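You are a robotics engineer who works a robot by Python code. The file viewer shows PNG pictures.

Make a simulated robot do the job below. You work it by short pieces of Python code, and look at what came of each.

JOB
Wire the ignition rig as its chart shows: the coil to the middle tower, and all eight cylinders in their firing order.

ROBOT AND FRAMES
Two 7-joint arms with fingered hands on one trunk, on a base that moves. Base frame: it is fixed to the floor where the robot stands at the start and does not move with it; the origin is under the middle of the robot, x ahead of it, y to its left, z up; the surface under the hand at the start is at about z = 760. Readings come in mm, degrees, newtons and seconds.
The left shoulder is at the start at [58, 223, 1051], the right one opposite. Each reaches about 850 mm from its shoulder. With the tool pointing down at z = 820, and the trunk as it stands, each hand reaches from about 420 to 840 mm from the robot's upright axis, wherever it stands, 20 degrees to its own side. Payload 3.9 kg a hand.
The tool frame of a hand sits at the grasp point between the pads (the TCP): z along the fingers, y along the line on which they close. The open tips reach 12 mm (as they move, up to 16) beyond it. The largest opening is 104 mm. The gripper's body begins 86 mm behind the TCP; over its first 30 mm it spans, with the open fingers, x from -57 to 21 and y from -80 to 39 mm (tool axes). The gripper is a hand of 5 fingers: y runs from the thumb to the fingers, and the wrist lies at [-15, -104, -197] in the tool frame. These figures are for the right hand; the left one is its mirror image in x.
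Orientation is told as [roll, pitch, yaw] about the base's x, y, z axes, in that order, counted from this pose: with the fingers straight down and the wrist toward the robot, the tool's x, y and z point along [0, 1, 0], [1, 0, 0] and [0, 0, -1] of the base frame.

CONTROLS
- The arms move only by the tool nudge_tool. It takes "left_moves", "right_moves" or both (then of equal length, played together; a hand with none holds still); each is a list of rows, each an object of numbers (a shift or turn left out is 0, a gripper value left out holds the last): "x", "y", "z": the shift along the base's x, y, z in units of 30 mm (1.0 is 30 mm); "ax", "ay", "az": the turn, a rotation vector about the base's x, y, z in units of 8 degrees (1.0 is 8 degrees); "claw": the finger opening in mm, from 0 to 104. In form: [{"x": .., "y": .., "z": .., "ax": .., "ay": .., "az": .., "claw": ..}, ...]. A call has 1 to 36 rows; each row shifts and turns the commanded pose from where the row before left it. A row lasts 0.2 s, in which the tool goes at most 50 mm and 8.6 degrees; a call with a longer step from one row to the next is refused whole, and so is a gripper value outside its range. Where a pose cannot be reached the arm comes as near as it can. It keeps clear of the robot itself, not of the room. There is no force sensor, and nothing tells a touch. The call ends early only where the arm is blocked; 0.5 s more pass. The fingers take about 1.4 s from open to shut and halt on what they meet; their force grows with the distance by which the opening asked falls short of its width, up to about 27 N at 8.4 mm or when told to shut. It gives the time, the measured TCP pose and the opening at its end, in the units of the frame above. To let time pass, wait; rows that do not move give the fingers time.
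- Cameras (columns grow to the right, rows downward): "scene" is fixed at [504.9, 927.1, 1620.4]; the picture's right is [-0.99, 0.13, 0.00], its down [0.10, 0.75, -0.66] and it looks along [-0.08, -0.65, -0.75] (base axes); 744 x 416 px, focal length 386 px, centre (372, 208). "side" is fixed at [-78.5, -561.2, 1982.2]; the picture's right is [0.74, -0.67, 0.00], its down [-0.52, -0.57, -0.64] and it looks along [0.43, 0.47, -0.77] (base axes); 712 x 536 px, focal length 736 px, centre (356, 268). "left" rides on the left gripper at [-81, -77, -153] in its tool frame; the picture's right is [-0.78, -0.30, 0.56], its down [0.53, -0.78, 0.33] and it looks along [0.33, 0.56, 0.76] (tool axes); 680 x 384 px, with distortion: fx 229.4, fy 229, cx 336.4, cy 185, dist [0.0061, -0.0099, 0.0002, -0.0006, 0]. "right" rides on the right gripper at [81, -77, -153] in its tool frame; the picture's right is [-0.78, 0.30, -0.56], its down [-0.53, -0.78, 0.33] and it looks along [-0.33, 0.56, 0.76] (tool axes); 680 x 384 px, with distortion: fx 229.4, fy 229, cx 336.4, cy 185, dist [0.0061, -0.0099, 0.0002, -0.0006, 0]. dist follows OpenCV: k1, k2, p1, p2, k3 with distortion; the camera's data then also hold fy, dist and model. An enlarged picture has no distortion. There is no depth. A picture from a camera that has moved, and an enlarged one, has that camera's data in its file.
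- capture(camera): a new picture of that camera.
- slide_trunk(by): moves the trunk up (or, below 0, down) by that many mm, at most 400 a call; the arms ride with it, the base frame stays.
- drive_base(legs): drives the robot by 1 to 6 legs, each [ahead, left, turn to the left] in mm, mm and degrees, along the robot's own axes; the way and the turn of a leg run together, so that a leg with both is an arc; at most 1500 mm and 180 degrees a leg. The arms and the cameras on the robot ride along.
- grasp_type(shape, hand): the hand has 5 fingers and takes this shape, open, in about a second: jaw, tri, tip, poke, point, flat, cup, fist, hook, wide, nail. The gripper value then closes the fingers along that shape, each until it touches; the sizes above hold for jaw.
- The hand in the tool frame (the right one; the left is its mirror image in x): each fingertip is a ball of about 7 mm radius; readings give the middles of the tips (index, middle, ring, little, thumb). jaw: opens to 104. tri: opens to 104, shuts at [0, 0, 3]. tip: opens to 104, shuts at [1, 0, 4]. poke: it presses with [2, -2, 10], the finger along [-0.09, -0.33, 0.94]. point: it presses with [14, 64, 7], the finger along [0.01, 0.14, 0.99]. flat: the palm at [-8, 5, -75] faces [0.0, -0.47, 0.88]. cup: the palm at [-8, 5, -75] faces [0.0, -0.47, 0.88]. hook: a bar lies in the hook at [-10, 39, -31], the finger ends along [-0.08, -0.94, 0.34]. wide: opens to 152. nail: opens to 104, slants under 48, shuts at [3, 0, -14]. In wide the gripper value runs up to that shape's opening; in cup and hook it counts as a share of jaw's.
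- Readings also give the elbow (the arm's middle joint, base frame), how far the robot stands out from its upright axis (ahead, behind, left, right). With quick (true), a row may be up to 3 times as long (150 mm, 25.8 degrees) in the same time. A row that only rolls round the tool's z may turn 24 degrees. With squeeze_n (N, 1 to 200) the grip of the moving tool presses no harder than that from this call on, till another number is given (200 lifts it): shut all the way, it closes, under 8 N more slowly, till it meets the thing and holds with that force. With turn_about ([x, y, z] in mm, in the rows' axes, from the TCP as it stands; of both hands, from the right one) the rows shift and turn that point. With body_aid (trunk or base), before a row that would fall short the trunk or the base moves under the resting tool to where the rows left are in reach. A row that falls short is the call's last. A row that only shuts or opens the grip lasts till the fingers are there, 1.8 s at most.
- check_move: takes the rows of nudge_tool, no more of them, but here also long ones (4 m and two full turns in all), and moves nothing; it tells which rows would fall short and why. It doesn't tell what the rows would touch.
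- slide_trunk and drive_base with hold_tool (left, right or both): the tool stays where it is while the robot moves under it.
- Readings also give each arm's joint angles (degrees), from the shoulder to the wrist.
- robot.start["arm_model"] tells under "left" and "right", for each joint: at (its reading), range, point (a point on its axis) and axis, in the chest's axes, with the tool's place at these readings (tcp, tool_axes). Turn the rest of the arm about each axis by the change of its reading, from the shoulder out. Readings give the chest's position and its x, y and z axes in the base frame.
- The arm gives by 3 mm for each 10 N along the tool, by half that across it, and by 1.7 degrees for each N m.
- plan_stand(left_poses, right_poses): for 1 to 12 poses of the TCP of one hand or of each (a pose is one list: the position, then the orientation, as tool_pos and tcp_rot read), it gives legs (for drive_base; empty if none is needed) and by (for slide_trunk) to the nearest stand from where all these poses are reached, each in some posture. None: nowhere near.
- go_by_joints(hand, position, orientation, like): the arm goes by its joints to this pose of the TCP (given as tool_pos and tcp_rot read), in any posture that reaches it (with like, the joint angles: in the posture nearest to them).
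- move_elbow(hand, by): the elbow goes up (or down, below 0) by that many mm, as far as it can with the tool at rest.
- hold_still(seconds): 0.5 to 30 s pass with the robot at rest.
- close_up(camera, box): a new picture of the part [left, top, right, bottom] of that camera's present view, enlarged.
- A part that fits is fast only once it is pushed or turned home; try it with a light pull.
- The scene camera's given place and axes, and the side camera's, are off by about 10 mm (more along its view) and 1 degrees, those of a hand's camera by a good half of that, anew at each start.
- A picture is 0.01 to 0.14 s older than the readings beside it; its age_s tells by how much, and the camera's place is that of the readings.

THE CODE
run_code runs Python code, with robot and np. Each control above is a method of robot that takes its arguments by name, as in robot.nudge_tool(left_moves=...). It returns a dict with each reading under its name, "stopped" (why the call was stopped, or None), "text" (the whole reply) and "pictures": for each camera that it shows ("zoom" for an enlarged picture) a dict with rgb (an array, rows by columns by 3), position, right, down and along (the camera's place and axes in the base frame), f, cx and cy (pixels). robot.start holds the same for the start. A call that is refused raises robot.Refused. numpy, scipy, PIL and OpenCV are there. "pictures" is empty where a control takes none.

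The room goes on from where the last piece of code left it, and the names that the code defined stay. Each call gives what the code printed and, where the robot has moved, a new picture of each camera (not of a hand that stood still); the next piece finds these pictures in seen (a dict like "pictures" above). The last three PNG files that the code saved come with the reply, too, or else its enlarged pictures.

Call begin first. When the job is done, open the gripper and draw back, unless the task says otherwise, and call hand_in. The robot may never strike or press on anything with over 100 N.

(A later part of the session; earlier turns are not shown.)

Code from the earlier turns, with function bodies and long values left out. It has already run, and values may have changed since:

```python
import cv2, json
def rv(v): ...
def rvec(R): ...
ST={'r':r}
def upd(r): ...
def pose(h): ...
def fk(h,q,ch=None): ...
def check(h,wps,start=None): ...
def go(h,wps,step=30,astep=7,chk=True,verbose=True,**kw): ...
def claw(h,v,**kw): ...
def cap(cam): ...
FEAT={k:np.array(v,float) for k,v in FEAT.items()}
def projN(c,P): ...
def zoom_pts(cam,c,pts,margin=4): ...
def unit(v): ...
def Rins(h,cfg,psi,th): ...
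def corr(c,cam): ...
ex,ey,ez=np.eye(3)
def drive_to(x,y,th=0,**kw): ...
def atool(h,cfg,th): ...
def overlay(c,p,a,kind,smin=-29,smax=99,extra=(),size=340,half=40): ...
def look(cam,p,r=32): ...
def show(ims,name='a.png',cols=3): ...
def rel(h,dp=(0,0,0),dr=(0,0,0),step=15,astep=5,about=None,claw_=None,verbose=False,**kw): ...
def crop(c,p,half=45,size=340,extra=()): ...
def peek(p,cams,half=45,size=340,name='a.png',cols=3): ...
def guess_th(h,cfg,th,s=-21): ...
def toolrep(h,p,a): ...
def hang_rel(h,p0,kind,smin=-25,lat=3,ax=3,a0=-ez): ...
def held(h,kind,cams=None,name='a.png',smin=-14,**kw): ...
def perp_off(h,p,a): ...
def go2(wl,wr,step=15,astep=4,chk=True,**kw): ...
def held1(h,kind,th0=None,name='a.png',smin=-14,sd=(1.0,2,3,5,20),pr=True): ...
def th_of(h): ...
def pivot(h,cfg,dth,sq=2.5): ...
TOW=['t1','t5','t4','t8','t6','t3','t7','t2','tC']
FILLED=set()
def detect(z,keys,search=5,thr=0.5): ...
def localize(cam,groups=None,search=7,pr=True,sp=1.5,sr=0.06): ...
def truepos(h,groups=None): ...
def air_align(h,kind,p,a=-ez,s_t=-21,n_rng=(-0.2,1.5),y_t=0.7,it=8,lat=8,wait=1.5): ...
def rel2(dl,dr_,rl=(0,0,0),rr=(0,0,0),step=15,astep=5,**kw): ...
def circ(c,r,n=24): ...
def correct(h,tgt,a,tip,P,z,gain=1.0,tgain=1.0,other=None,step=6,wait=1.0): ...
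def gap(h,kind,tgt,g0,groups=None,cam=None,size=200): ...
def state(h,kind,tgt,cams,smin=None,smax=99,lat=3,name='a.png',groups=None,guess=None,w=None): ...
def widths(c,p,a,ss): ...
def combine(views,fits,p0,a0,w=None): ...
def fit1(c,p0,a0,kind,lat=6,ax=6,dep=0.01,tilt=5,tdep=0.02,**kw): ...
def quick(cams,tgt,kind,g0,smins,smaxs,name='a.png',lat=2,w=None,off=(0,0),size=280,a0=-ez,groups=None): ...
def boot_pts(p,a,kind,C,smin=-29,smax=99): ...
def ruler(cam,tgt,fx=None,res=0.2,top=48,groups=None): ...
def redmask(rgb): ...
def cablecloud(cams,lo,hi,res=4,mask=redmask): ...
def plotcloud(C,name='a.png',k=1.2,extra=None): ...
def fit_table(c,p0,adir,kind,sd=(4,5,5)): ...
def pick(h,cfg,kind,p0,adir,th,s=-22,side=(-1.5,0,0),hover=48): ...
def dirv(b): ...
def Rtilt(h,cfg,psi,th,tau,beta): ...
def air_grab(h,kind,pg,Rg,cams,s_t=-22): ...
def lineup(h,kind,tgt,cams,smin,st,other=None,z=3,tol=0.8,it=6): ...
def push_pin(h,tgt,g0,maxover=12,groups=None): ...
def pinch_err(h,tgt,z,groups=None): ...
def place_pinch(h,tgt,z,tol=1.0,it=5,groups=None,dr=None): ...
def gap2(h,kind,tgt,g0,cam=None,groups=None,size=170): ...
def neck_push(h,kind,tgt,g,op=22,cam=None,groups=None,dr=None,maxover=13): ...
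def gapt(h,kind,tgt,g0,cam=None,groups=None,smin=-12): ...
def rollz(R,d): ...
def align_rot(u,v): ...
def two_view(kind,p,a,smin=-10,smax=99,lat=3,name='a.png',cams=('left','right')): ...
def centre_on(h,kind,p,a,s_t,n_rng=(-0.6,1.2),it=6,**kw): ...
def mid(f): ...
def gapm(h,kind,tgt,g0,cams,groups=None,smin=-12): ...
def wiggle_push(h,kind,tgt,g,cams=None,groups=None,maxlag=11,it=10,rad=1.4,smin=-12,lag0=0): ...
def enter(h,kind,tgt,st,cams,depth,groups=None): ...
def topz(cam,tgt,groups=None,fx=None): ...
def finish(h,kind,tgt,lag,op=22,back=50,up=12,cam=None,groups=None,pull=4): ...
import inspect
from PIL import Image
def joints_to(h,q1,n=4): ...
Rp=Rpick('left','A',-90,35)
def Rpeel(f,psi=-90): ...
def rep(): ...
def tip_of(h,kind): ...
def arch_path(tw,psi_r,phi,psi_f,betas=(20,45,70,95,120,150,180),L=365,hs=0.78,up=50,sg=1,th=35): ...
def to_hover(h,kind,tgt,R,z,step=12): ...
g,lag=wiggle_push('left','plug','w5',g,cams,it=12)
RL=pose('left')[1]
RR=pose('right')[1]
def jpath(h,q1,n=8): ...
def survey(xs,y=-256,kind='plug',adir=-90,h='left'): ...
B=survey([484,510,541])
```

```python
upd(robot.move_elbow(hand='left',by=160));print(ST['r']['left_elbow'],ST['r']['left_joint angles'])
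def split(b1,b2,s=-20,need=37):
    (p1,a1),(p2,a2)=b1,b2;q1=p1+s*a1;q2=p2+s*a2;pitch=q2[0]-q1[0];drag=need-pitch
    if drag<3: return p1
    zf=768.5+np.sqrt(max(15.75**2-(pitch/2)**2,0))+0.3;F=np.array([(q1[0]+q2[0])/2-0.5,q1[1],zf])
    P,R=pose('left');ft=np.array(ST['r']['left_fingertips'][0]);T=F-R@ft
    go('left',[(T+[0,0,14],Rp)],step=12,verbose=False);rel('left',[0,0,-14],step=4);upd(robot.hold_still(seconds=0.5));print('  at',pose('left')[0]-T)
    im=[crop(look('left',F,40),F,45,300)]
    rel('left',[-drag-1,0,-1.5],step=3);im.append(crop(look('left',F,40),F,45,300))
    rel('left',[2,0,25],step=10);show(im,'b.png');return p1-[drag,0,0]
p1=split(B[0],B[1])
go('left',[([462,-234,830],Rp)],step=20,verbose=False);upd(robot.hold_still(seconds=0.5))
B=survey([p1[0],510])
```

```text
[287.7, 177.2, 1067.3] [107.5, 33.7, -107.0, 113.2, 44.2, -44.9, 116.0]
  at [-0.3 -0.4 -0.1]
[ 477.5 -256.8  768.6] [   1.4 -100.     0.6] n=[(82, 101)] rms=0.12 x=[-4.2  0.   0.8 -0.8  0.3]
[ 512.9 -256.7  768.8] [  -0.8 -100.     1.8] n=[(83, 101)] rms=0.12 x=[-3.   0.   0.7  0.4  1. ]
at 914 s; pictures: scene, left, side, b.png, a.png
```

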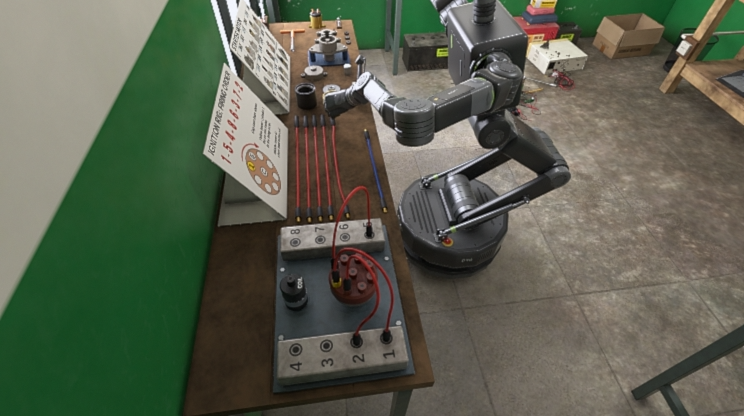

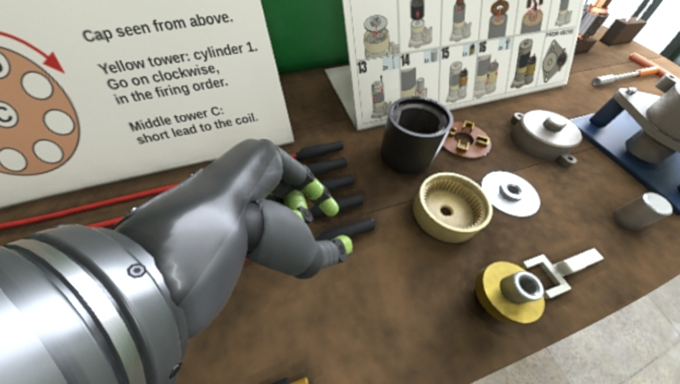

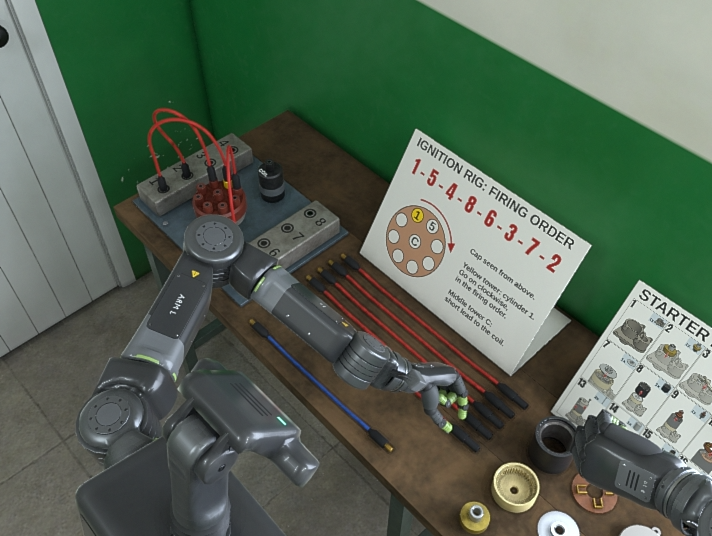

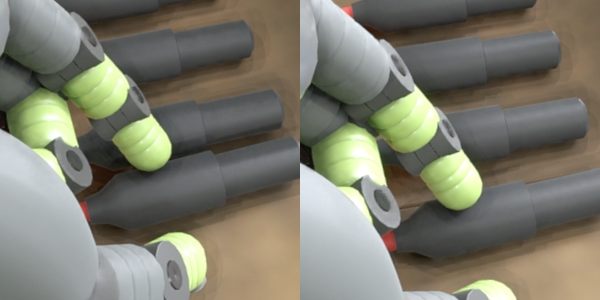

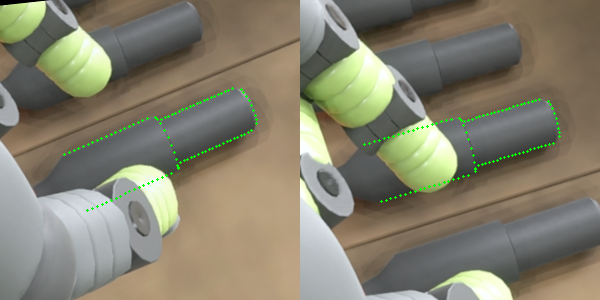

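```python
pick('left','A','plug',[477.5,-256.8],-89.5,35,side=(-1.5,0,0))
print(ST['r']['left_fingertips'])
def peel1(x):
    go('left',[([x,-223,830],Rpeel(5)),([x-3,-190,900],Rpeel(35)),([x-6,-130,970],Rpeel(65)),([x-8,-50,1030],Rpeel(90,-85))],step=15,astep=5)
if ST['r']['left_opening']>12:
    peel1(475);held1('left','plug',sd=(2,3,3,4,8),name='b.png')
```

```text
boot [ 475.7 -257.   768.6] [   1.7 -100.     0.4] n=[(83, 101)] rms=0.10 x=[ 2.   0.   0.2 -0.5  0.3]
 z err -0.2
closed 10.8
  t 922.4 op 11.2 n=[(78, 81)] rms=0.11 left in tool: shoulder [-16.9  -3.2  14.9] th 32.3 ay -2.5 grip s -20.5 axis pt [ 0.4 -2.3  3.9]
[[-0.8, 12.8, 4.0], [8.0, -2.5, -59.6], [24.9, -4.5, -65.2], [37.3, -5.5, -70.8], [-0.1, -13.1, 2.4]]
at 922 s; pictures: scene, left, side, a.png
```

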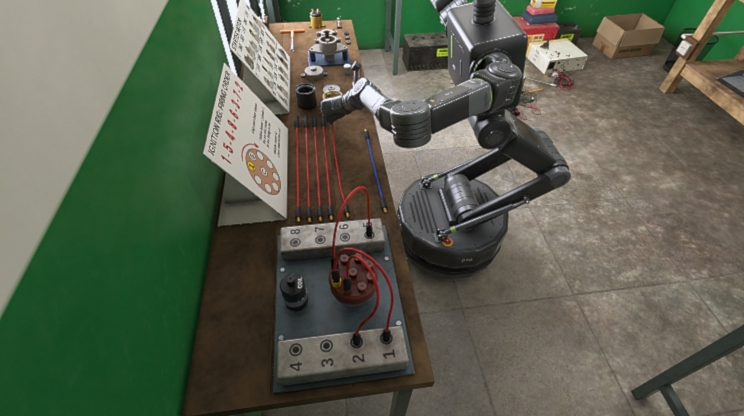

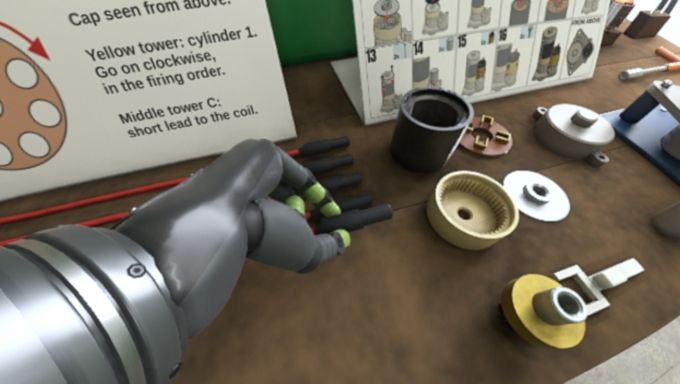

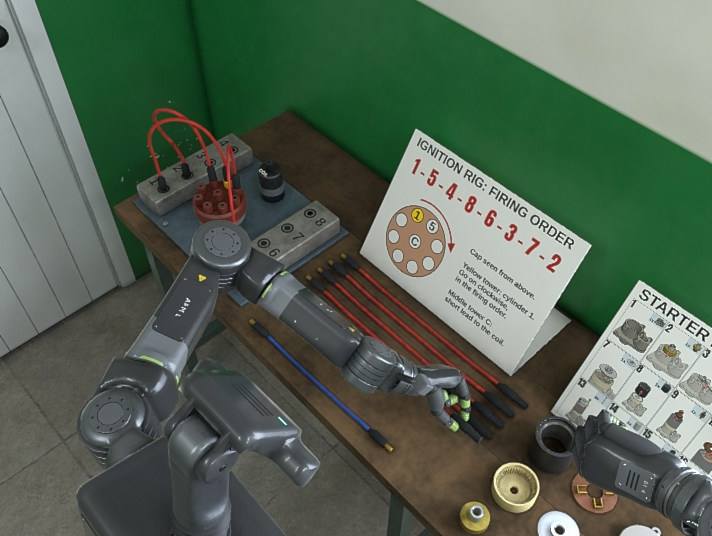

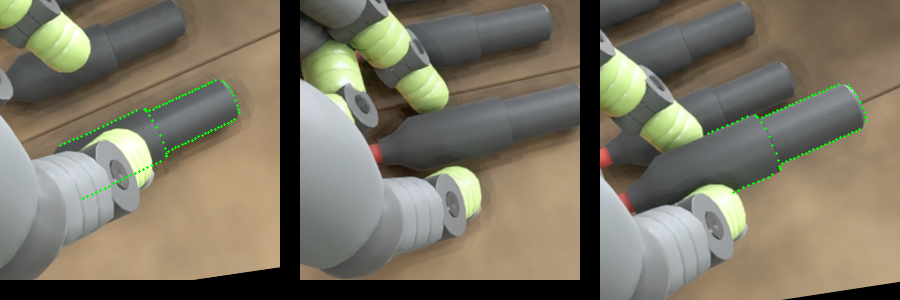

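```python
peel1(475);ims=[held1('left','plug',sd=(2,3,3,4,8),name=None)[2]]
upd(robot.slide_trunk(by=100,hold_tool='both'))
drive_to(-50,0,hold_tool='left');rep()
x=462
W=[([x,50,1110],Rpeel(90,-85)),([x,140,1180],Rpeel(90,-85)),([x,185,1225],Rpeel(90,-85)),([x,192,1260],Rpeel(90,-85)),([x,170,1345],Rpeel(90,-90))]
print(check('left',W)[1][:300])
go('left',W[:2],step=15,astep=5)
go('left',W[2:4],step=6,astep=3)
go('left',W[4:],step=10,astep=3)
ims.append(held1('left','plug',sd=(2,3,3,4,8),name=None)[2]);show(ims)
```

```text
left at [ 466.6  -47.4 1029.9] [-125.1    0.2    4.9] err [-0.4  2.6 -0.1] [-0.1  0.2 -0.1] q [30.9, 50.8, -26.9, 113.8, 36.1, 15.2, 134.8] elb [95.9, 262.3, 848.2]
  t 927.5 op 11.3 n=[(76, 81)] rms=0.14 left in tool: shoulder [-16.2   1.4  22.7] th 30.0 ay -2.6 grip s -23.6 axis pt [ 4.2  2.5 11. ]
base [-46.2, -0.4, -0.4] L [467.5, -48.8, 1030.3] R [449.3, -253.0, 1130.7] out [549.0, 386.0, 366.0, 588.0] t 934.4
t 934.4 base [-46.2, -0.4, -0.4] chest [-57.8, -3.2, 1151.4] [-266.0, 125.0]
  left [467.5, -48.8, 1030.3] [-125.2, 0.2, 4.8] op 12.0 q [25.9, 14.8, -40.9, 94.6, 25.9, 15.3, 113.3] elb [120.3, 292.9, 859.2]
  right [449.3, -253.0, 1130.7] [-54.9, -0.4, 124.9] op 24.8 q [132.4, 66.3, -122.3, 92.6, -18.6, 61.8, 43.7] elb [97.3, -521.5, 1235.3]
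every row is in reach
left fingertips at the last pose, as now bent (base frame): [[473.0, 166.0, 1347.0], [459.0, 213.0, 1304.0], [457.0, 209.0, 1286.0], [456.0, 206.0, 1273.0], [447.0, 167.0, 1347.0]]
left at [ 461.3  140.3 1180. ] [-125.2    0.3    4.8] err [-0.7  0.3  0. ] [-0.2  0.3 -0.2] q [32.6, 47.9, -28.9, 114.1, 43.1, 7.3, 129.7] elb [108.6, 457.2, 962.3]
left at [ 462.3  193.4 1259. ] [-124.7   -0.4    5. ] err [ 0.3  1.4 -1. ] [ 0.3 -0.4  0. ] q [44.3, 60.5, -30.9, 113.5, 49.1, 7.4, 139.2] elb [109.5, 498.2, 1034.4]
left at [ 461.5  168.4 1347.2] [-124.9    0.1    0.4] err [-0.5 -1.6  2.2] [0.1 0.1 0.4] q [71.3, 62.1, -48.2, 110.4, 53.0, 3.7, 148.6] elb [143.7, 501.8, 1098.3]
  t 944.6 op 11.3 n=[(77, 81)] rms=0.15 left in tool: shoulder [-17.6   3.   20.5] th 30.5 ay -1.4 grip s -23.8 axis pt [2.8 3.6 8.5]
at 945 s; pictures: scene, right, left, side, a.png
```

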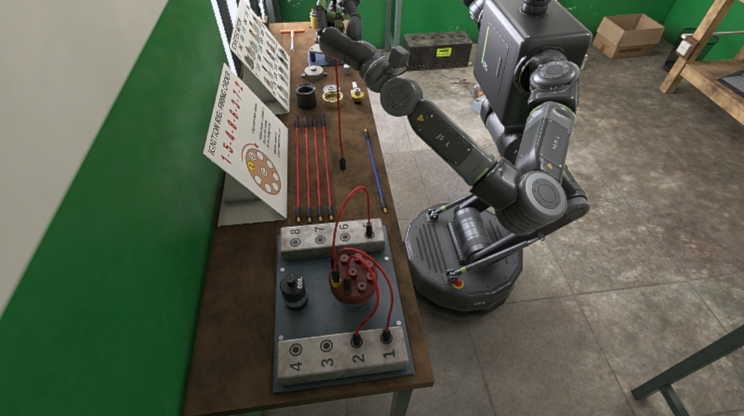

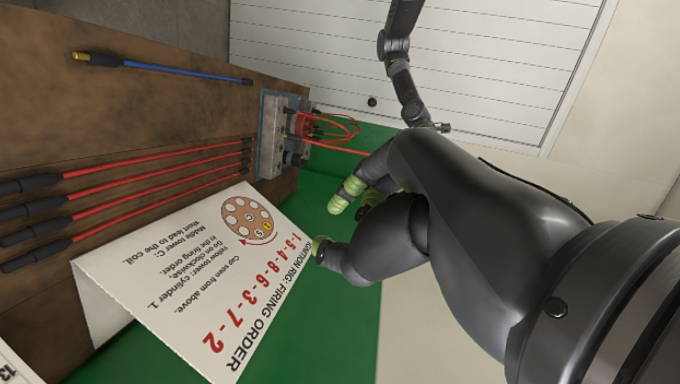

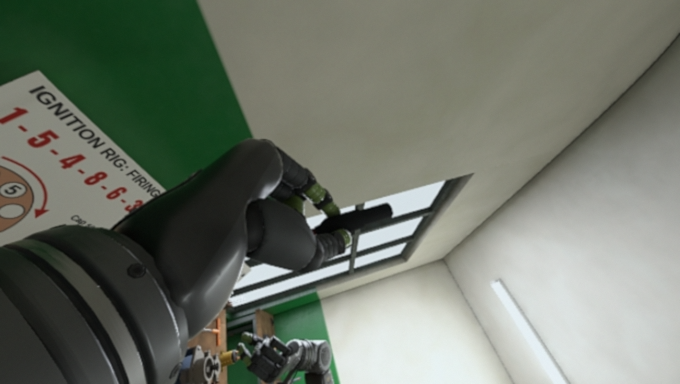

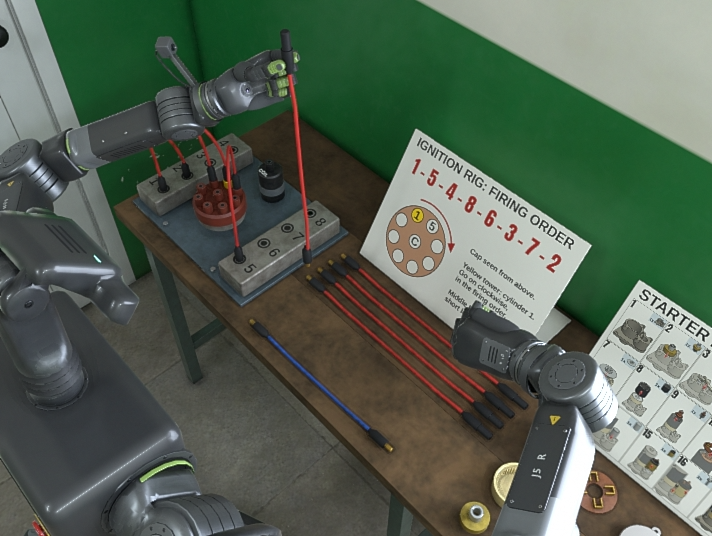

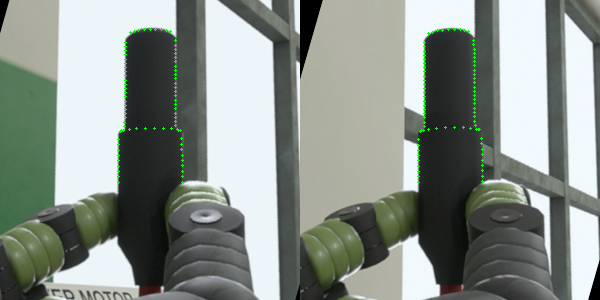

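```python
from scipy.spatial.transform import Rotation as Rot
class Rod:
    def __init__(s,p0,head,L=380,N=16,Lg=130,c=0.8):
        s.p0=np.array(p0,float);s.R0=rv([0,0,head]);s.L=L;s.N=N;s.l=L/N;s.w=1/Lg**3;s.om=np.zeros((N+1,3));s.om[:,0]=0.01*np.cos(np.linspace(0,2*np.pi,N+1))
        lj=np.full(N+1,s.l);lj[[0,-1]]/=2;s.k=(np.array([1,1,c])[None]/lj[:,None]).ravel();s.obs=np.zeros((0,3))
    def fk(s,om):
        E=Rot.from_rotvec(om).as_matrix();R=s.R0;p=s.p0;ps=[];Rs=[]
        for j in range(s.N+1):
            R=R@E[j];ps.append(p);Rs.append(R)
            if j<s.N: p=p+s.l*R[:,2]
        return np.array(ps),np.array(Rs)
    def solve(s,pe,Re,it=60):
        for i in range(it):
            ps,Rs=s.fk(s.om);th=np.linalg.norm(s.om,axis=1)[:,None,None]+1e-9
            K=np.zeros((s.N+1,3,3));K[:,0,1]=-s.om[:,2];K[:,0,2]=s.om[:,1];K[:,1,2]=-s.om[:,0];K=K-K.transpose(0,2,1)
            A=Rs@(np.eye(3)-(1-np.cos(th))/th**2*K+(th-np.sin(th))/th**3*K@K);A=A.transpose(0,2,1)
            Jp=np.cross(A,(ps[-1]-ps)[:,None,:]).reshape(-1,3).T;Jr=A.reshape(-1,3).T
            mid=(ps[1:]+ps[:-1])/2;F=np.tile([0,0,-s.w*s.l],(s.N,1))
            tq=np.array([np.cross(mid[j:]-ps[j],F[j:]).sum(0) if j<s.N else np.zeros(3) for j in range(s.N+1)])
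            g=s.k*s.om.ravel()-np.einsum('jkd,jd->jk',A,tq).ravel()
            J=np.vstack([Jp/100,Jr]);e=np.concatenate([(pe-ps[-1])/100,Rot.from_matrix(Re@Rs[-1].T).as_rotvec()])
            Hi=1/(s.k*2.0);lam=np.linalg.solve((J*Hi)@J.T+1e-3*np.eye(6),e+(J*Hi)@g);d=Hi*(J.T@lam-g);m=np.abs(d).max()
            s.om+=(d*min(1,0.06/(m+1e-12))).reshape(-1,3)
            if m<2e-4: break
        s.ps=ps;s.F=-lam[:3]/100;s.M=-lam[3:];return ps
    def hand(s,P,R,h='left',th=35,it=60):
        at=atool(h,'A',th);a=R@at;m=R@np.array([-np.sign(at[0])*at[2],0,abs(at[0])]);s.solve(P-18.5*a,np.stack([m,np.cross(a,m),a],1),it)
        M=s.M+np.cross(-18.5*a,s.F);return 1000*np.array([M@R[:,1],M@m,M@a]),np.degrees(s.om[:,2].sum())
def simpath(rod,W,h='left',n=4,pr=True):
    out=[];P0,R0=W[0];rod.hand(P0,R0,h,it=150)
    for P,R in W[1:]:
        dr=rvec(R@R0.T);hm=0
        for t in np.linspace(0,1,n+1)[1:]:
            M,T=rod.hand(P0+(P-P0)*t,rv(dr*t)@R0,h);hm=M[0] if abs(M[0])>abs(hm) else hm
        P0,R0=P,R;top=rod.ps[np.argmax(rod.ps[:,2])];out.append((hm,M,T,rod.ps.copy()))
        if pr: print(P.round(),'hinge',round(hm,1),'M',M.round(1),'T',round(T),'F',(rod.F*1e6).round(),'mid',rod.ps[rod.N//2].round(),'wr',(P+R@[15 if h=='left' else -15,-104,-197]).round())
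    return out
import time;t0=time.time()
rod=Rod(FEAT['t5']+[0,0,41],-40)
W5=[(FEAT['t5']+[0,0,41+372+18.5],Rins('left','B',-40,-35))]+arch_path('t5',-40,-127,-10)+[(FEAT['w5']+[0,0,22],Rins('left','A',-5,35))]
o=simpath(rod,W5);print(time.time()-t0);print(rod.ps.round())
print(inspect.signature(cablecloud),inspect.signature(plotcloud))
```

```text
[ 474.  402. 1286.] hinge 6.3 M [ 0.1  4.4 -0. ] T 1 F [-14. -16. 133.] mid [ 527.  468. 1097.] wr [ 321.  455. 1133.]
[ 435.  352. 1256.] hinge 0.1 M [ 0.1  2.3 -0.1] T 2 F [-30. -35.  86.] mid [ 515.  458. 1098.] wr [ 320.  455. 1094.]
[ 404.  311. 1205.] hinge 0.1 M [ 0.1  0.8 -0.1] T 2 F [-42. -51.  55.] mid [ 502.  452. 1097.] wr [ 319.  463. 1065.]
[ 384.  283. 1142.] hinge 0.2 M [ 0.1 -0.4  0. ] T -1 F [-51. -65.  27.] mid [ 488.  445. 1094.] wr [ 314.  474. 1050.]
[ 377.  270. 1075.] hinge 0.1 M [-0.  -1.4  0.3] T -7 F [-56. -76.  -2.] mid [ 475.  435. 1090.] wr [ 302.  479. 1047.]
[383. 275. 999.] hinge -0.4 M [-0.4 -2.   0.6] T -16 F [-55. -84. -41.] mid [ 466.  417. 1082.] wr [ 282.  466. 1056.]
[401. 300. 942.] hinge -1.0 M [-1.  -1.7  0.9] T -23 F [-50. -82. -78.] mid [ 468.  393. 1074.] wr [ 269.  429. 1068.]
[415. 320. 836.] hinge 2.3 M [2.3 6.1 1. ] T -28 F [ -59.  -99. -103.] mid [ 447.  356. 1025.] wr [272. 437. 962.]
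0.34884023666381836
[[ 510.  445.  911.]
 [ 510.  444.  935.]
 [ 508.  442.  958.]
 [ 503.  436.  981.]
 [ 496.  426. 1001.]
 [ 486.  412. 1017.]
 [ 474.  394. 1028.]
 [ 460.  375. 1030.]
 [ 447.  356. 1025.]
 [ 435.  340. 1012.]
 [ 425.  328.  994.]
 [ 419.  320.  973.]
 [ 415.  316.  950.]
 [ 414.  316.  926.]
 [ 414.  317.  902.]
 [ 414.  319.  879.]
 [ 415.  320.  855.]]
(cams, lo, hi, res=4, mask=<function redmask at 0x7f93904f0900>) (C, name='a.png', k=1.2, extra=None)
at 945 s; pictures: none, as the robot has not moved
```

```python
def Rb(b,psi,th=35): return rv(b*np.array([np.cos(np.radians(psi)),np.sin(np.radians(psi)),0]))@Rins('left','B',psi,-th)
def mk(L): return [(np.array(p,float),Rb(b,ps)) for b,ps,p in L]
def run(tw,pin_head,L,pr=True):
    rod=Rod(FEAT[tw]+[0,0,41],pin_head);p0=np.array(L[0][2],float)
    pre=[(p0,Rb(0,pin_head+(L[0][1]-pin_head)*t)) for t in np.linspace(0,1,4)]
    simpath(rod,pre,pr=False);return simpath(rod,mk(L),pr=pr),rod
L4=[(0,-100,(487,422,1301)),(30,-100,(470,470,1285)),(60,-100,(455,520,1245)),(90,-95,(460,570,1185)),(120,-85,(500,600,1120)),(150,-70,(560,610,1040)),(180,-55,(608,601,940)),(180,-50,(608,601,870)),(180,-50,(608,601,836))]
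for ph in(-200,-240,-280):
    print(ph);o,rod=run('t4',ph,L4)
print(rod.ps.round())
```

```text
-200
[ 470.  470. 1285.] hinge 1.6 M [-0.5  0.2 -3.4] T 91 F [-4. 22. 57.] mid [ 531.  433. 1094.] wr [ 470.  625. 1125.]
[ 455.  520. 1245.] hinge -2.9 M [-2.9 -5.4 -2.8] T 77 F [-19.  26.  -1.] mid [ 544.  452. 1087.] wr [ 537.  661. 1092.]
[ 460.  570. 1185.] hinge -7.5 M [ -7.5 -11.3  -2. ] T 54 F [-40.  15. -51.] mid [ 557.  474. 1074.] wr [ 598.  711. 1081.]
[ 500.  600. 1120.] hinge -16.9 M [-16.9 -14.2  -0.5] T 14 F [ -79.  -15. -109.] mid [ 573.  484. 1061.] wr [ 647.  766. 1093.]
[ 560.  610. 1040.] hinge -21.8 M [-20.7   2.1   3. ] T -82 F [ -83.    6. -129.] mid [ 574.  476. 1063.] wr [ 651.  806. 1096.]
[608. 601. 940.] hinge -15.8 M [-2.1  5.3  6.3] T -170 F [-15.  81. -83.] mid [ 548.  491. 1062.] wr [ 606.  786. 1065.]
[608. 601. 870.] hinge 2.2 M [2.2 3.4 6.5] T -176 F [-14.  87. -89.] mid [ 547.  522. 1030.] wr [589. 785. 995.]
[608. 601. 836.] hinge 3.3 M [3.3 3.4 6.4] T -174 F [-18.  80. -90.] mid [ 546.  536. 1008.] wr [589. 785. 961.]
-240
[ 470.  470. 1285.] hinge 1.6 M [-0.7  0.  -4.8] T 130 F [-3. 24. 45.] mid [ 530.  430. 1094.] wr [ 470.  625. 1125.]
[ 455.  520. 1245.] hinge -3.4 M [-3.4 -5.6 -4.2] T 115 F [-18.  27. -13.] mid [ 542.  448. 1088.] wr [ 537.  661. 1092.]
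[ 460.  570. 1185.] hinge -8.6 M [ -8.6 -11.3  -3.3] T 91 F [-38.  14. -64.] mid [ 556.  470. 1076.] wr [ 598.  711. 1081.]
[ 500.  600. 1120.] hinge -18.4 M [-18.4 -13.2  -1.8] T 50 F [ -75.  -15. -122.] mid [ 570.  480. 1064.] wr [ 647.  766. 1093.]
[ 560.  610. 1040.] hinge -22.3 M [-20.6   4.3   1.8] T -49 F [ -71.    3. -140.] mid [ 567.  476. 1068.] wr [ 651.  806. 1096.]
[608. 601. 940.] hinge -15.4 M [-2.1  5.4  4.8] T -131 F [ -3.  75. -84.] mid [ 546.  492. 1062.] wr [ 606.  786. 1065.]
[608. 601. 870.] hinge 1.6 M [1.6 3.  5. ] T -137 F [ -2.  80. -88.] mid [ 549.  521. 1030.] wr [589. 785. 995.]
[608. 601. 836.] hinge 2.5 M [2.5 2.7 5. ] T -135 F [ -6.  74. -88.] mid [ 550.  534. 1008.] wr [589. 785. 961.]
-280
[ 470.  470. 1285.] hinge 1.6 M [-1.  -0.2 -6.2] T 170 F [-1. 24. 32.] mid [ 529.  427. 1094.] wr [ 470.  625. 1125.]
[ 455.  520. 1245.] hinge -4.0 M [-4.  -5.8 -5.7] T 154 F [-15.  27. -26.] mid [ 541.  445. 1088.] wr [ 537.  661. 1092.]
[ 460.  570. 1185.] hinge -9.5 M [ -9.5 -11.2  -4.7] T 129 F [-35.  14. -77.] mid [ 554.  467. 1078.] wr [ 598.  711. 1081.]
[ 500.  600. 1120.] hinge -19.7 M [-19.7 -12.1  -3.1] T 85 F [ -71.  -16. -136.] mid [ 567.  477. 1068.] wr [ 647.  766. 1093.]
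[ 560.  610. 1040.] hinge -23.0 M [-20.3   6.4   0.6] T -15 F [ -60.   -0. -149.] mid [ 561.  476. 1071.] wr [ 651.  806. 1096.]
[608. 601. 940.] hinge -14.8 M [-2.1  5.5  3.4] T -91 F [  9.  68. -86.] mid [ 543.  493. 1062.] wr [ 606.  786. 1065.]
[608. 601. 870.] hinge -1.2 M [1.  2.6 3.6] T -97 F [ 10.  73. -87.] mid [ 550.  520. 1030.] wr [589. 785. 995.]
[608. 601. 836.] hinge 1.7 M [1.7 2.2 3.5] T -96 F [  6.  67. -87.] mid [ 553.  533. 1009.] wr [589. 785. 961.]
[[ 487.  422.  911.]
 [ 488.  424.  934.]
 [ 492.  430.  957.]
 [ 498.  441.  977.]
 [ 506.  456.  994.]
 [ 516.  473. 1006.]
 [ 528.  493. 1013.]
 [ 540.  513. 1013.]
 [ 553.  533. 1009.]
 [ 565.  551.  999.]
 [ 576.  566.  985.]
 [ 586.  579.  967.]
 [ 594.  588.  947.]
 [ 600.  595.  925.]
 [ 605.  599.  902.]
 [ 607.  601.  878.]
 [ 608.  601.  854.]]
at 945 s; pictures: none, as the robot has not moved
```

```python
go('left',[([462,10,1347],Rpeel(90,-120))],step=10,astep=3)
upd(robot.hold_still(seconds=1))
C=cablecloud(['scene','side','right'],[370,290,860],[560,660,1110],res=4);print(C.shape)
plotcloud(C,extra=None)
```

```text
left at [ 463.5    9.3 1344.8] [-125.1    0.3  -30.2] err [ 1.5 -0.7 -2.2] [ 0.1  0.3 -0.2] q [99.1, 40.7, -86.0, 90.8, 45.9, 31.6, 169.9] elb [243.8, 416.5, 1181.8]
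(1536, 3)
at 953 s; pictures: scene, left, side, a.png
```

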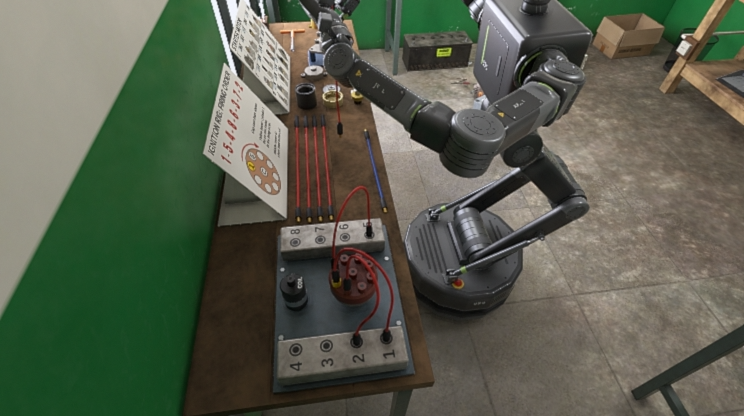

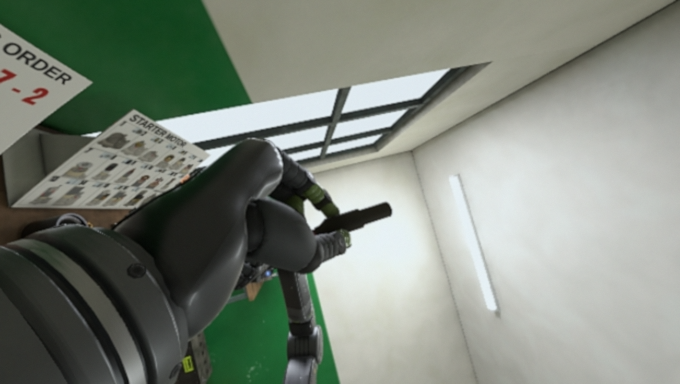

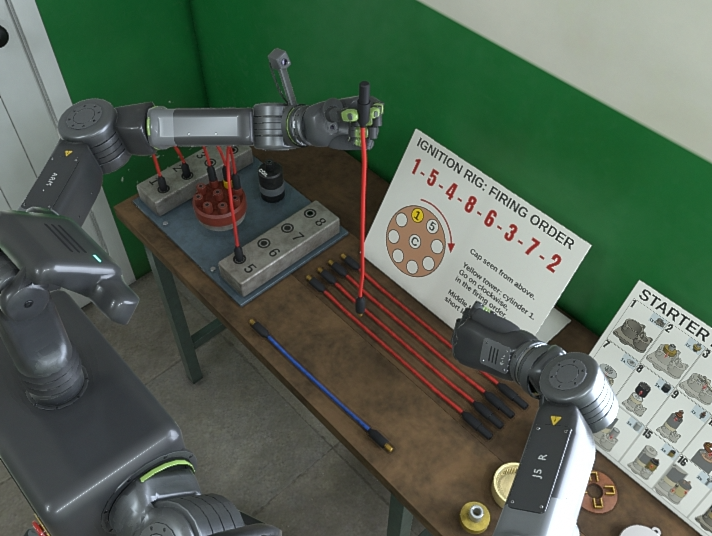

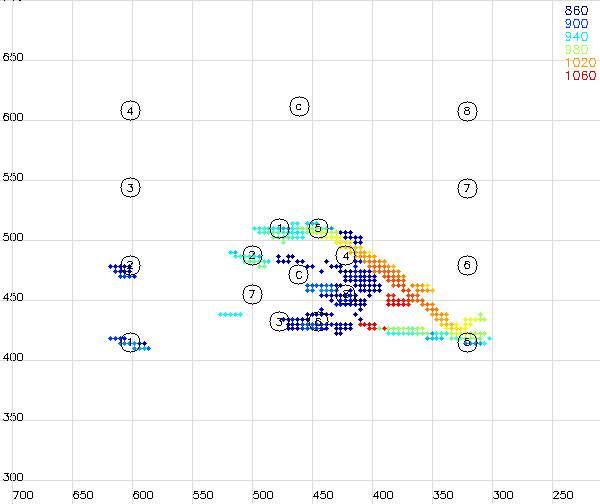

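```python
def arch_model(tw,wl,T,L=380,Lg=130):
    a=FEAT[tw]+[0,0,41];b=FEAT[wl]+[0,0,41];u=unit((b-a)*[1,1,0]);ax=np.cross(ez,u);rod=Rod(a,0,L=L,Lg=Lg)
    rod.om[:]=np.array(ax)*np.pi/(rod.N+1)
    for t in np.linspace(0,1,5): rod.solve(b,rv([0,0,-T*t])@rv(180*ax),it=100)
    return rod
def dense(ps,k=4): 
    t=np.linspace(0,len(ps)-1,(len(ps)-1)*k+1);return np.stack([np.interp(t,np.arange(len(ps)),ps[:,i]) for i in range(3)],1)
def rigviews(cams,lo=(370,290,800),hi=(640,660,1110)):
    out=[]
    for cam in cams:
        c=corr(cap(cam),cam);z=corr(zoom_pts(cam,c,[[a,b,d] for a in(lo[0],hi[0]) for b in(lo[1],hi[1]) for d in(lo[2],hi[2])]),cam)
        z['dt']=cv2.distanceTransform((redmask(z['rgb'])==0).astype(np.uint8),cv2.DIST_L2,3);out.append(z)
    return out
def score(V,pts):
    s=0
    for z in V:
        u=projN(z,pts).astype(int);u[:,0]=u[:,0].clip(0,z['dt'].shape[1]-1);u[:,1]=u[:,1].clip(0,z['dt'].shape[0]-1);s+=np.minimum(z['dt'][u[:,1],u[:,0]],15).mean()
    return s
def drawon(V,curves,name='a.png'):
    o=[]
    for z in V:
        im=z['rgb'].copy()
        for ps in curves:
            for u in projN(z,dense(ps,2)): cv2.circle(im,(int(u[0]),int(u[1])),1,(0,255,255),-1)
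        o.append(cv2.resize(im,(int(im.shape[1]*450/im.shape[0]),450)))
    Image.fromarray(np.concatenate(o,1)).save(name)
V=rigviews(['scene','right']);ARCH={}
for k in '125':
    sc=[(score(V,dense(arch_model('t'+k,'w'+k,T).ps)),T) for T in range(-240,241,30)];print(k,[(round(float(s),1),T) for s,T in sorted(sc)[:4]])
    ARCH[k]=arch_model('t'+k,'w'+k,min(sc)[1]).ps;print(ARCH[k][::2].round().tolist())
drawon(V,ARCH.values())
```

```text
1 [(1.3, -120), (1.7, -150), (1.8, -90), (2.1, -60)]
[[510.0, 477.0, 911.0], [507.0, 480.0, 958.0], [493.0, 493.0, 1001.0], [465.0, 519.0, 1028.0], [433.0, 553.0, 1025.0], [411.0, 581.0, 994.0], [405.0, 596.0, 950.0], [410.0, 601.0, 903.0], [415.0, 601.0, 856.0]]
2 [(1.6, -180), (3.4, -210), (3.5, -150), (5.1, -240)]
[[487.0, 500.0, 911.0], [488.0, 500.0, 958.0], [481.0, 510.0, 1004.0], [462.0, 540.0, 1034.0], [442.0, 582.0, 1028.0], [438.0, 608.0, 990.0], [451.0, 613.0, 945.0], [469.0, 606.0, 902.0], [479.0, 601.0, 856.0]]
5 [(0.5, -60), (0.6, -30), (1.5, -90), (1.9, 0)]
[[510.0, 445.0, 911.0], [508.0, 442.0, 958.0], [497.0, 425.0, 1001.0], [476.0, 393.0, 1028.0], [450.0, 354.0, 1025.0], [429.0, 326.0, 995.0], [417.0, 315.0, 950.0], [415.0, 317.0, 903.0], [415.0, 320.0, 855.0]]
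at 953 s; pictures: a.png
```

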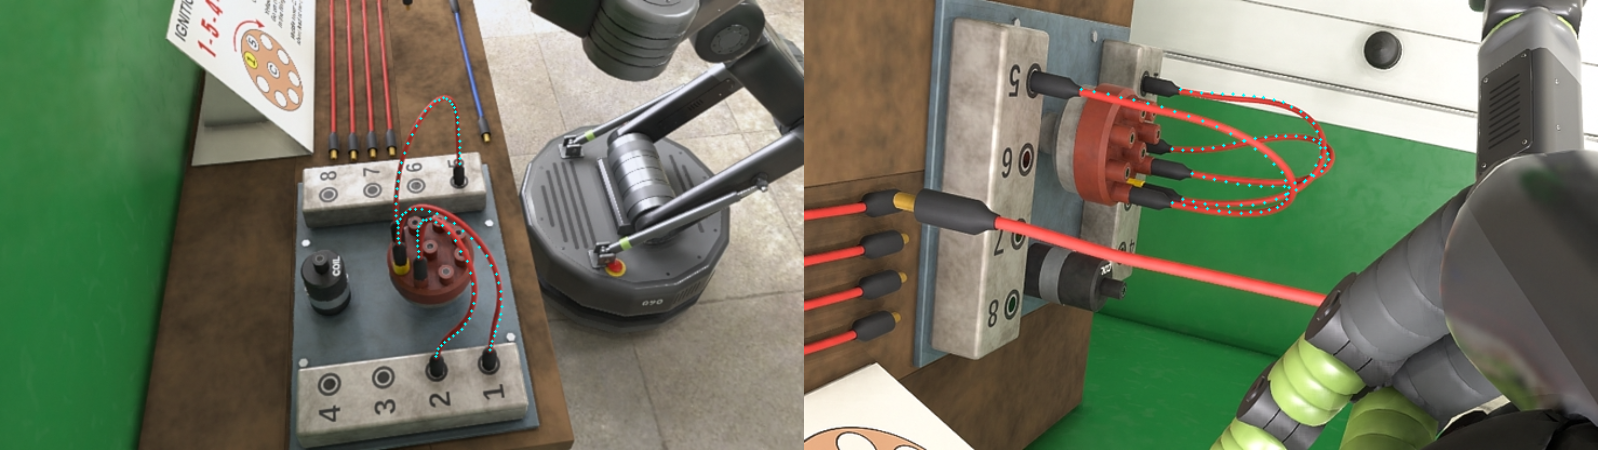

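```python
HS=np.array([[0,17,3,8],[0,-17,3,8],[-3,33,-20,9],[-5,45,-48,10],[-5,42,-78,13],[15,40,-78,14],[33,36,-80,14],[50,32,-84,13],[12,22,-45,11],[30,18,-50,11],[45,14,-58,11],[-3,-35,-22,11],[-6,-48,-52,15],[-8,-52,-88,19],[15,-5,-105,30],[15,-35,-125,34],[15,-65,-150,38],[15,-104,-197,45],[-81,-77,-153,24],[-45,-85,-160,14]],float)
def hand_sph(h,P,R): 
    q=HS[:,:3]*([1,1,1] if h=='left' else [-1,1,1]);return P+q@R.T,HS[:,3]
def obstacles(skip=()):
    pts=[];rad=[]
    for k,ps in ARCH.items():
        if k in skip: continue
        d=dense(ps,2);pts+=list(d);rad+=[3.5]*len(d)
    for k in FILLED:
        for z in(5,15,25,35): pts.append(FEAT[k]+[0,0,z]);rad.append(8.75)
    for k in TOW: pts.append(FEAT[k]-[0,0,11]);rad.append(11.5)
    pts.append(FEAT['coil']-[0,0,9]);rad.append(10);pts.append(FEAT['coil']-[0,0,42]);rad.append(32)
    return np.array(pts),np.array(rad)
def clear(h,P,R,ob):
    c,r=hand_sph(h,P,R);D=np.linalg.norm(c[:,None]-ob[0][None],axis=2)-r[:,None]-ob[1][None];return D.min(1)
R00=Rins('left','B',0,-35)
def RX(x): return rv([0,0,x[4]])@rv([0,x[5],0])@rv([x[3],0,0])@R00
def band(tw,pin_head,X,sh,psimin=-118,iters=25,L=380,hw=2.5,skip=(),margin=18,reach=590):
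    X=np.array(X,float);n=len(X);ob=obstacles(skip);rod=Rod(FEAT[tw]+[0,0,41],pin_head,L=L);sc=np.array([45,45,45,18,18,18.])
    def follow():
        rod.__init__(FEAT[tw]+[0,0,41],pin_head,L=L);oms=[]
        simpath(rod,[(X[0,:3],Rb(0,pin_head+(X[0,4]-pin_head)*t)) for t in np.linspace(0,1,4)],pr=False)
        for i in range(n):
            for t in(0.34,0.67,1): x=X[max(i-1,0)]*(1-t)+X[i]*t;rod.hand(x[:3],RX(x))
            oms.append(rod.om.copy())
        return oms
    def res(x,om):
        rod.om=om.copy();P,R=x[:3],RX(x);M,T=rod.hand(P,R,it=25);wr=P+R@[15,-104,-197];v=wr-sh;ang=np.degrees(np.arccos(unit(v)@R@[0,0.6,0.8]))
        c,r=hand_sph('left',P,R);dc=(np.linalg.norm(c[2:,None]-rod.ps[None,:-1],axis=2)-r[2:,None]-3.5).min()
        a=R@atool('left','A',35);tipc=(np.linalg.norm(P+42*a-ob[0],axis=1)-ob[1]-8).min()
        return np.array([M[0]/hw,M[1]/12,max(0,margin-clear('left',P,R,ob).min())/5,max(0,margin-tipc)/5,max(0,np.linalg.norm(v)-reach)/15,max(0,ang-92)/6,max(0,psimin-x[4])/5,max(0,5-dc)/4,max(0,rod.F[2]*1e6*0+np.linalg.norm(rod.F)*1e6-170)/40,x[5]/60])
    for it in range(iters):
        oms=follow();H=np.zeros((n*6,n*6));g=np.zeros(n*6)
        for i in range(1,n-1):
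            r0=res(X[i],oms[i]);J=np.stack([(res(X[i]+np.eye(6)[k]*sc[k]*0.08,oms[i])-r0)/0.08 for k in range(6)],1)
            H[i*6:i*6+6,i*6:i*6+6]+=J.T@J;g[i*6:i*6+6]+=J.T@r0
        D=np.kron(np.diff(np.eye(n),axis=0),np.eye(6))*1.3;H+=D.T@D;g+=D.T@D@(X/sc).ravel()
        f=slice(6,-6);d=np.linalg.solve(H[f,f]+1.0*np.eye(n*6-12),-g[f]).reshape(-1,6);X[1:-1]+=np.clip(d,-0.5,0.5)*sc
    oms=follow()
    for i in range(n):
        r=res(X[i],oms[i]);print(X[i].round().astype(int).tolist(),'hinge',round(r[0]*hw,1),'Mm',round(r[1]*12,1),'pen',r[2:9].round(1).tolist(),'clr',round(clear('left',X[i,:3],RX(X[i]),ob).min()),'mid',rod.ps[8].round().astype(int).tolist(),'T',round(np.degrees(rod.om[:,2].sum())))
    return X
def resample(L,n):
    A=np.array([list(p)+[b,ps,0] for b,ps,p in L],float);t=np.linspace(0,len(A)-1,n);return np.stack([np.interp(t,np.arange(len(A)),A[:,k]) for k in range(6)],1)
t0=time.time();X4=band('t4',-235,resample(L4[:-1],14),np.array([60,643,1090.]),iters=20);print(time.time()-t0)
```

```text
[487, 422, 1301, 0, -100, 0] hinge 3.2 Mm -3.4 pen [0.0, 0.0, 0.0, 0.0, 0.0, 0.0, 0.0] clr 99 mid [481, 456, 1096] T 132
[491, 427, 1280, 19, -94, 4] hinge 0.3 Mm 5.2 pen [0.0, 0.0, 0.0, 0.0, 0.0, 0.0, 0.0] clr 58 mid [552, 407, 1086] T 128
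[492, 432, 1247, 35, -88, 8] hinge -0.1 Mm 5.2 pen [0.0, 0.0, 0.0, 0.0, 0.0, 0.0, 0.0] clr 40 mid [578, 412, 1071] T 117
[490, 436, 1207, 49, -82, 13] hinge -0.2 Mm 5.0 pen [0.0, 0.0, 0.0, 0.0, 0.0, 0.0, 0.0] clr 37 mid [597, 417, 1054] T 101
[489, 439, 1165, 62, -76, 18] hinge -0.3 Mm 4.5 pen [0.0, 0.0, 0.0, 0.0, 0.0, 0.0, 0.0] clr 44 mid [611, 420, 1038] T 79
[488, 441, 1122, 75, -70, 23] hinge -0.3 Mm 3.6 pen [0.0, 0.0, 0.0, 0.0, 0.0, 0.0, 0.0] clr 42 mid [620, 421, 1023] T 53
[491, 445, 1081, 89, -62, 29] hinge -0.5 Mm 2.1 pen [0.0, 0.0, 0.0, 0.2, 0.0, 0.0, 0.0] clr 19 mid [626, 419, 1011] T 23
[500, 461, 1042, 108, -54, 36] hinge -2.2 Mm -0.0 pen [2.4, 0.0, 0.0, 0.7, 0.0, 0.0, 0.0] clr 6 mid [628, 413, 1007] T -16
[526, 474, 996, 131, -45, 33] hinge -4.0 Mm -0.7 pen [0.6, 1.3, 0.0, 1.1, 0.0, 0.0, 0.0] clr 15 mid [621, 389, 1016] T -74
[557, 480, 956, 147, -37, 22] hinge -2.8 Mm 0.3 pen [0.0, 1.1, 0.0, 0.1, 0.0, 0.0, 0.0] clr 19 mid [594, 390, 1049] T -141
[570, 508, 932, 154, -36, 15] hinge -0.5 Mm 0.2 pen [0.3, 0.0, 0.0, 0.0, 0.0, 0.0, 0.0] clr 17 mid [578, 428, 1062] T -160
[584, 539, 916, 161, -36, 9] hinge 0.6 Mm 1.2 pen [0.0, 0.0, 0.0, 0.1, 0.0, 0.0, 0.0] clr 43 mid [568, 461, 1060] T -163
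[597, 572, 897, 170, -38, 4] hinge 1.5 Mm 2.2 pen [0.0, 0.0, 0.0, 0.4, 0.0, 0.0, 0.0] clr 59 mid [558, 492, 1050] T -158
[608, 601, 870, 180, -50, 0] hinge 1.7 Mm 3.0 pen [0.0, 0.0, 0.0, 1.4, 0.0, 0.0, 0.0] clr 50 mid [548, 521, 1030] T -142
29.174228191375732
at 953 s; pictures: none, as the robot has not moved
```

```python
L4b=[(0,-100,(487,422,1301)),(45,-100,(400,440,1260)),(90,-100,(340,470,1170)),(140,-95,(360,520,1110)),(170,-85,(440,550,1100)),(180,-70,(530,560,1080)),(180,-55,(590,590,980)),(180,-50,(608,601,870))]
t0=time.time();X4b=band('t4',-235,resample(L4b,16),np.array([60,643,1090.]),iters=20,margin=12);print(time.time()-t0)
```

```text
[487, 422, 1301, 0, -100, 0] hinge 3.2 Mm -3.4 pen [0.0, 0.0, 0.0, 0.0, 0.0, 0.0, 0.0] clr 99 mid [481, 456, 1096] T 132
[485, 425, 1280, 20, -93, 3] hinge 0.2 Mm 5.2 pen [0.0, 0.0, 0.0, 0.0, 0.0, 0.0, 0.0] clr 55 mid [549, 405, 1087] T 130
[481, 427, 1249, 36, -87, 7] hinge -0.1 Mm 5.0 pen [0.0, 0.0, 0.0, 0.0, 0.0, 0.0, 0.0] clr 31 mid [572, 410, 1075] T 122
[475, 428, 1213, 51, -80, 10] hinge -0.3 Mm 4.8 pen [0.0, 0.0, 0.0, 0.0, 0.0, 0.0, 0.0] clr 22 mid [589, 415, 1062] T 110
[471, 427, 1175, 65, -74, 13] hinge -0.4 Mm 4.3 pen [0.0, 0.0, 0.0, 0.0, 0.0, 0.0, 0.0] clr 23 mid [601, 419, 1049] T 96
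[470, 426, 1137, 78, -67, 16] hinge -0.4 Mm 3.5 pen [0.0, 0.0, 0.0, 0.0, 0.0, 0.0, 0.0] clr 30 mid [610, 421, 1039] T 78
[472, 424, 1100, 92, -61, 20] hinge -0.4 Mm 2.5 pen [0.0, 0.0, 0.0, 0.1, 0.0, 0.0, 0.0] clr 25 mid [617, 418, 1029] T 58
[479, 423, 1066, 106, -55, 24] hinge -0.5 Mm 1.4 pen [0.0, 0.0, 0.0, 0.3, 0.0, 0.0, 0.0] clr 13 mid [622, 408, 1021] T 35
[497, 423, 1039, 122, -51, 29] hinge -1.9 Mm -0.0 pen [0.3, 0.6, 0.0, 0.5, 0.0, 0.0, 0.0] clr 10 mid [625, 386, 1011] T 9
[509, 450, 986, 135, -43, 24] hinge -1.5 Mm -1.9 pen [3.2, 0.0, 0.0, 0.3, 0.0, 0.0, 0.0] clr -4 mid [614, 380, 1023] T -65
[537, 480, 955, 148, -40, 18] hinge -1.3 Mm -1.6 pen [2.1, 2.9, 0.0, 0.4, 0.0, 0.0, 0.0] clr 2 mid [588, 394, 1054] T -125
[559, 504, 940, 154, -37, 13] hinge -0.7 Mm -0.3 pen [1.0, 0.0, 0.0, 0.1, 0.0, 0.0, 0.0] clr 7 mid [575, 421, 1064] T -149
[575, 528, 929, 160, -36, 9] hinge 0.2 Mm 0.6 pen [0.0, 0.0, 0.0, 0.1, 0.0, 0.0, 0.0] clr 29 mid [565, 447, 1067] T -157
[588, 555, 916, 166, -36, 5] hinge 0.8 Mm 1.8 pen [0.0, 0.0, 0.0, 0.1, 0.0, 0.0, 0.0] clr 53 mid [559, 473, 1061] T -159
[599, 580, 897, 173, -39, 2] hinge 1.5 Mm 2.6 pen [0.0, 0.0, 0.0, 0.4, 0.0, 0.0, 0.0] clr 54 mid [553, 498, 1049] T -156
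[608, 601, 870, 180, -50, 0] hinge 1.7 Mm 3.0 pen [0.0, 0.0, 0.0, 1.4, 0.0, 0.0, 0.0] clr 50 mid [548, 521, 1030] T -142
32.298917293548584
at 953 s; pictures: none, as the robot has not moved
```

```python
for ps in(-150,-170,-190):
    for P in([462,10,1345],[420,-20,1345]):
        ok,t=check('left',[(P,Rb(0,ps))]);print(ps,P,ok,'' if ok else t[:150])
for ps in(90,105,120):
    for P in([462,10,928],[420,-20,928]):
        ok,t=check('right',[(np.array(P)+[0,-100,60],Rins('right','A',70,35)),(P,Rins('right','A',ps,35))]);print(ps,P,ok,'' if ok else t[:150])
ob=obstacles()
for ps in(50,60,70,80,90):
    R=Rins('right','A',ps,35);print(ps,[round(clear('right',FEAT['t4']+[dx,dy,dz],R,ob).min()) for dx,dy,dz in[(0,0,22),(0,0,45),(15,-20,55),(40,-50,55),(60,-100,55),(60,-160,55)]],clear('right',FEAT['t4']+[0,0,45],R,ob).argmin())
```

```text
-150 [462, 10, 1345] False left hand would fall short: row 1 (row 1: joint 3, 7 at its end (1 is at the shoulder); short by 1.0 mm and 11.0 degrees; another posture of the arm r
-150 [420, -20, 1345] False left hand would fall short: row 1 (row 1: joint 3, 7 at its end (1 is at the shoulder); short by 6.0 mm and 4.0 degrees; another posture of the arm re
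-170 [462, 10, 1345] False left hand would fall short: row 1 (row 1: joint 3, 7 at its end (1 is at the shoulder); short by 1.0 mm and 32.0 degrees; another posture of the arm r
-170 [420, -20, 1345] False left hand would fall short: row 1 (row 1: joint 3, 7 at its end (1 is at the shoulder); short by 29.0 mm and 28.0 degrees; another posture of the arm 
-190 [462, 10, 1345] False left hand would fall short: row 1, 2 (row 1: joint 3, 7 at its end (1 is at the shoulder); short by 2.0 mm and 16.0 degrees; no clear posture reaches 
-190 [420, -20, 1345] False left hand would fall short: row 1, 2 (row 1: joint 3, 7 at its end (1 is at the shoulder); short by 9.0 mm and 14.0 degrees; another posture of the ar
90 [462, 10, 928] True 
90 [420, -20, 928] True 
105 [462, 10, 928] False right hand would fall short: row 3 (row 3: joint 6 at its end (1 is at the shoulder); short by 9.0 mm and 3.0 degrees; the last pose is in reach with 
105 [420, -20, 928] True 
120 [462, 10, 928] False right hand would fall short: row 3 (row 3: joint 6 at its end (1 is at the shoulder); short by 39.0 mm and 16.0 degrees; no clear posture reaches the 
120 [420, -20, 928] False right hand would fall short: row 2 (row 2: joint 6 at its end (1 is at the shoulder); short by 11.0 mm and 5.0 degrees; the last pose is in reach with
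50 [-7, -16, -10, 8, 38, 75] 15
60 [9, -1, 0, 12, 48, 83] 14
70 [11, 5, 1, 19, 58, 93] 14
80 [8, 9, 0, 27, 69, 103] 1
90 [5, 6, 3, 35, 78, 109] 1
at 953 s; pictures: scene, side
```

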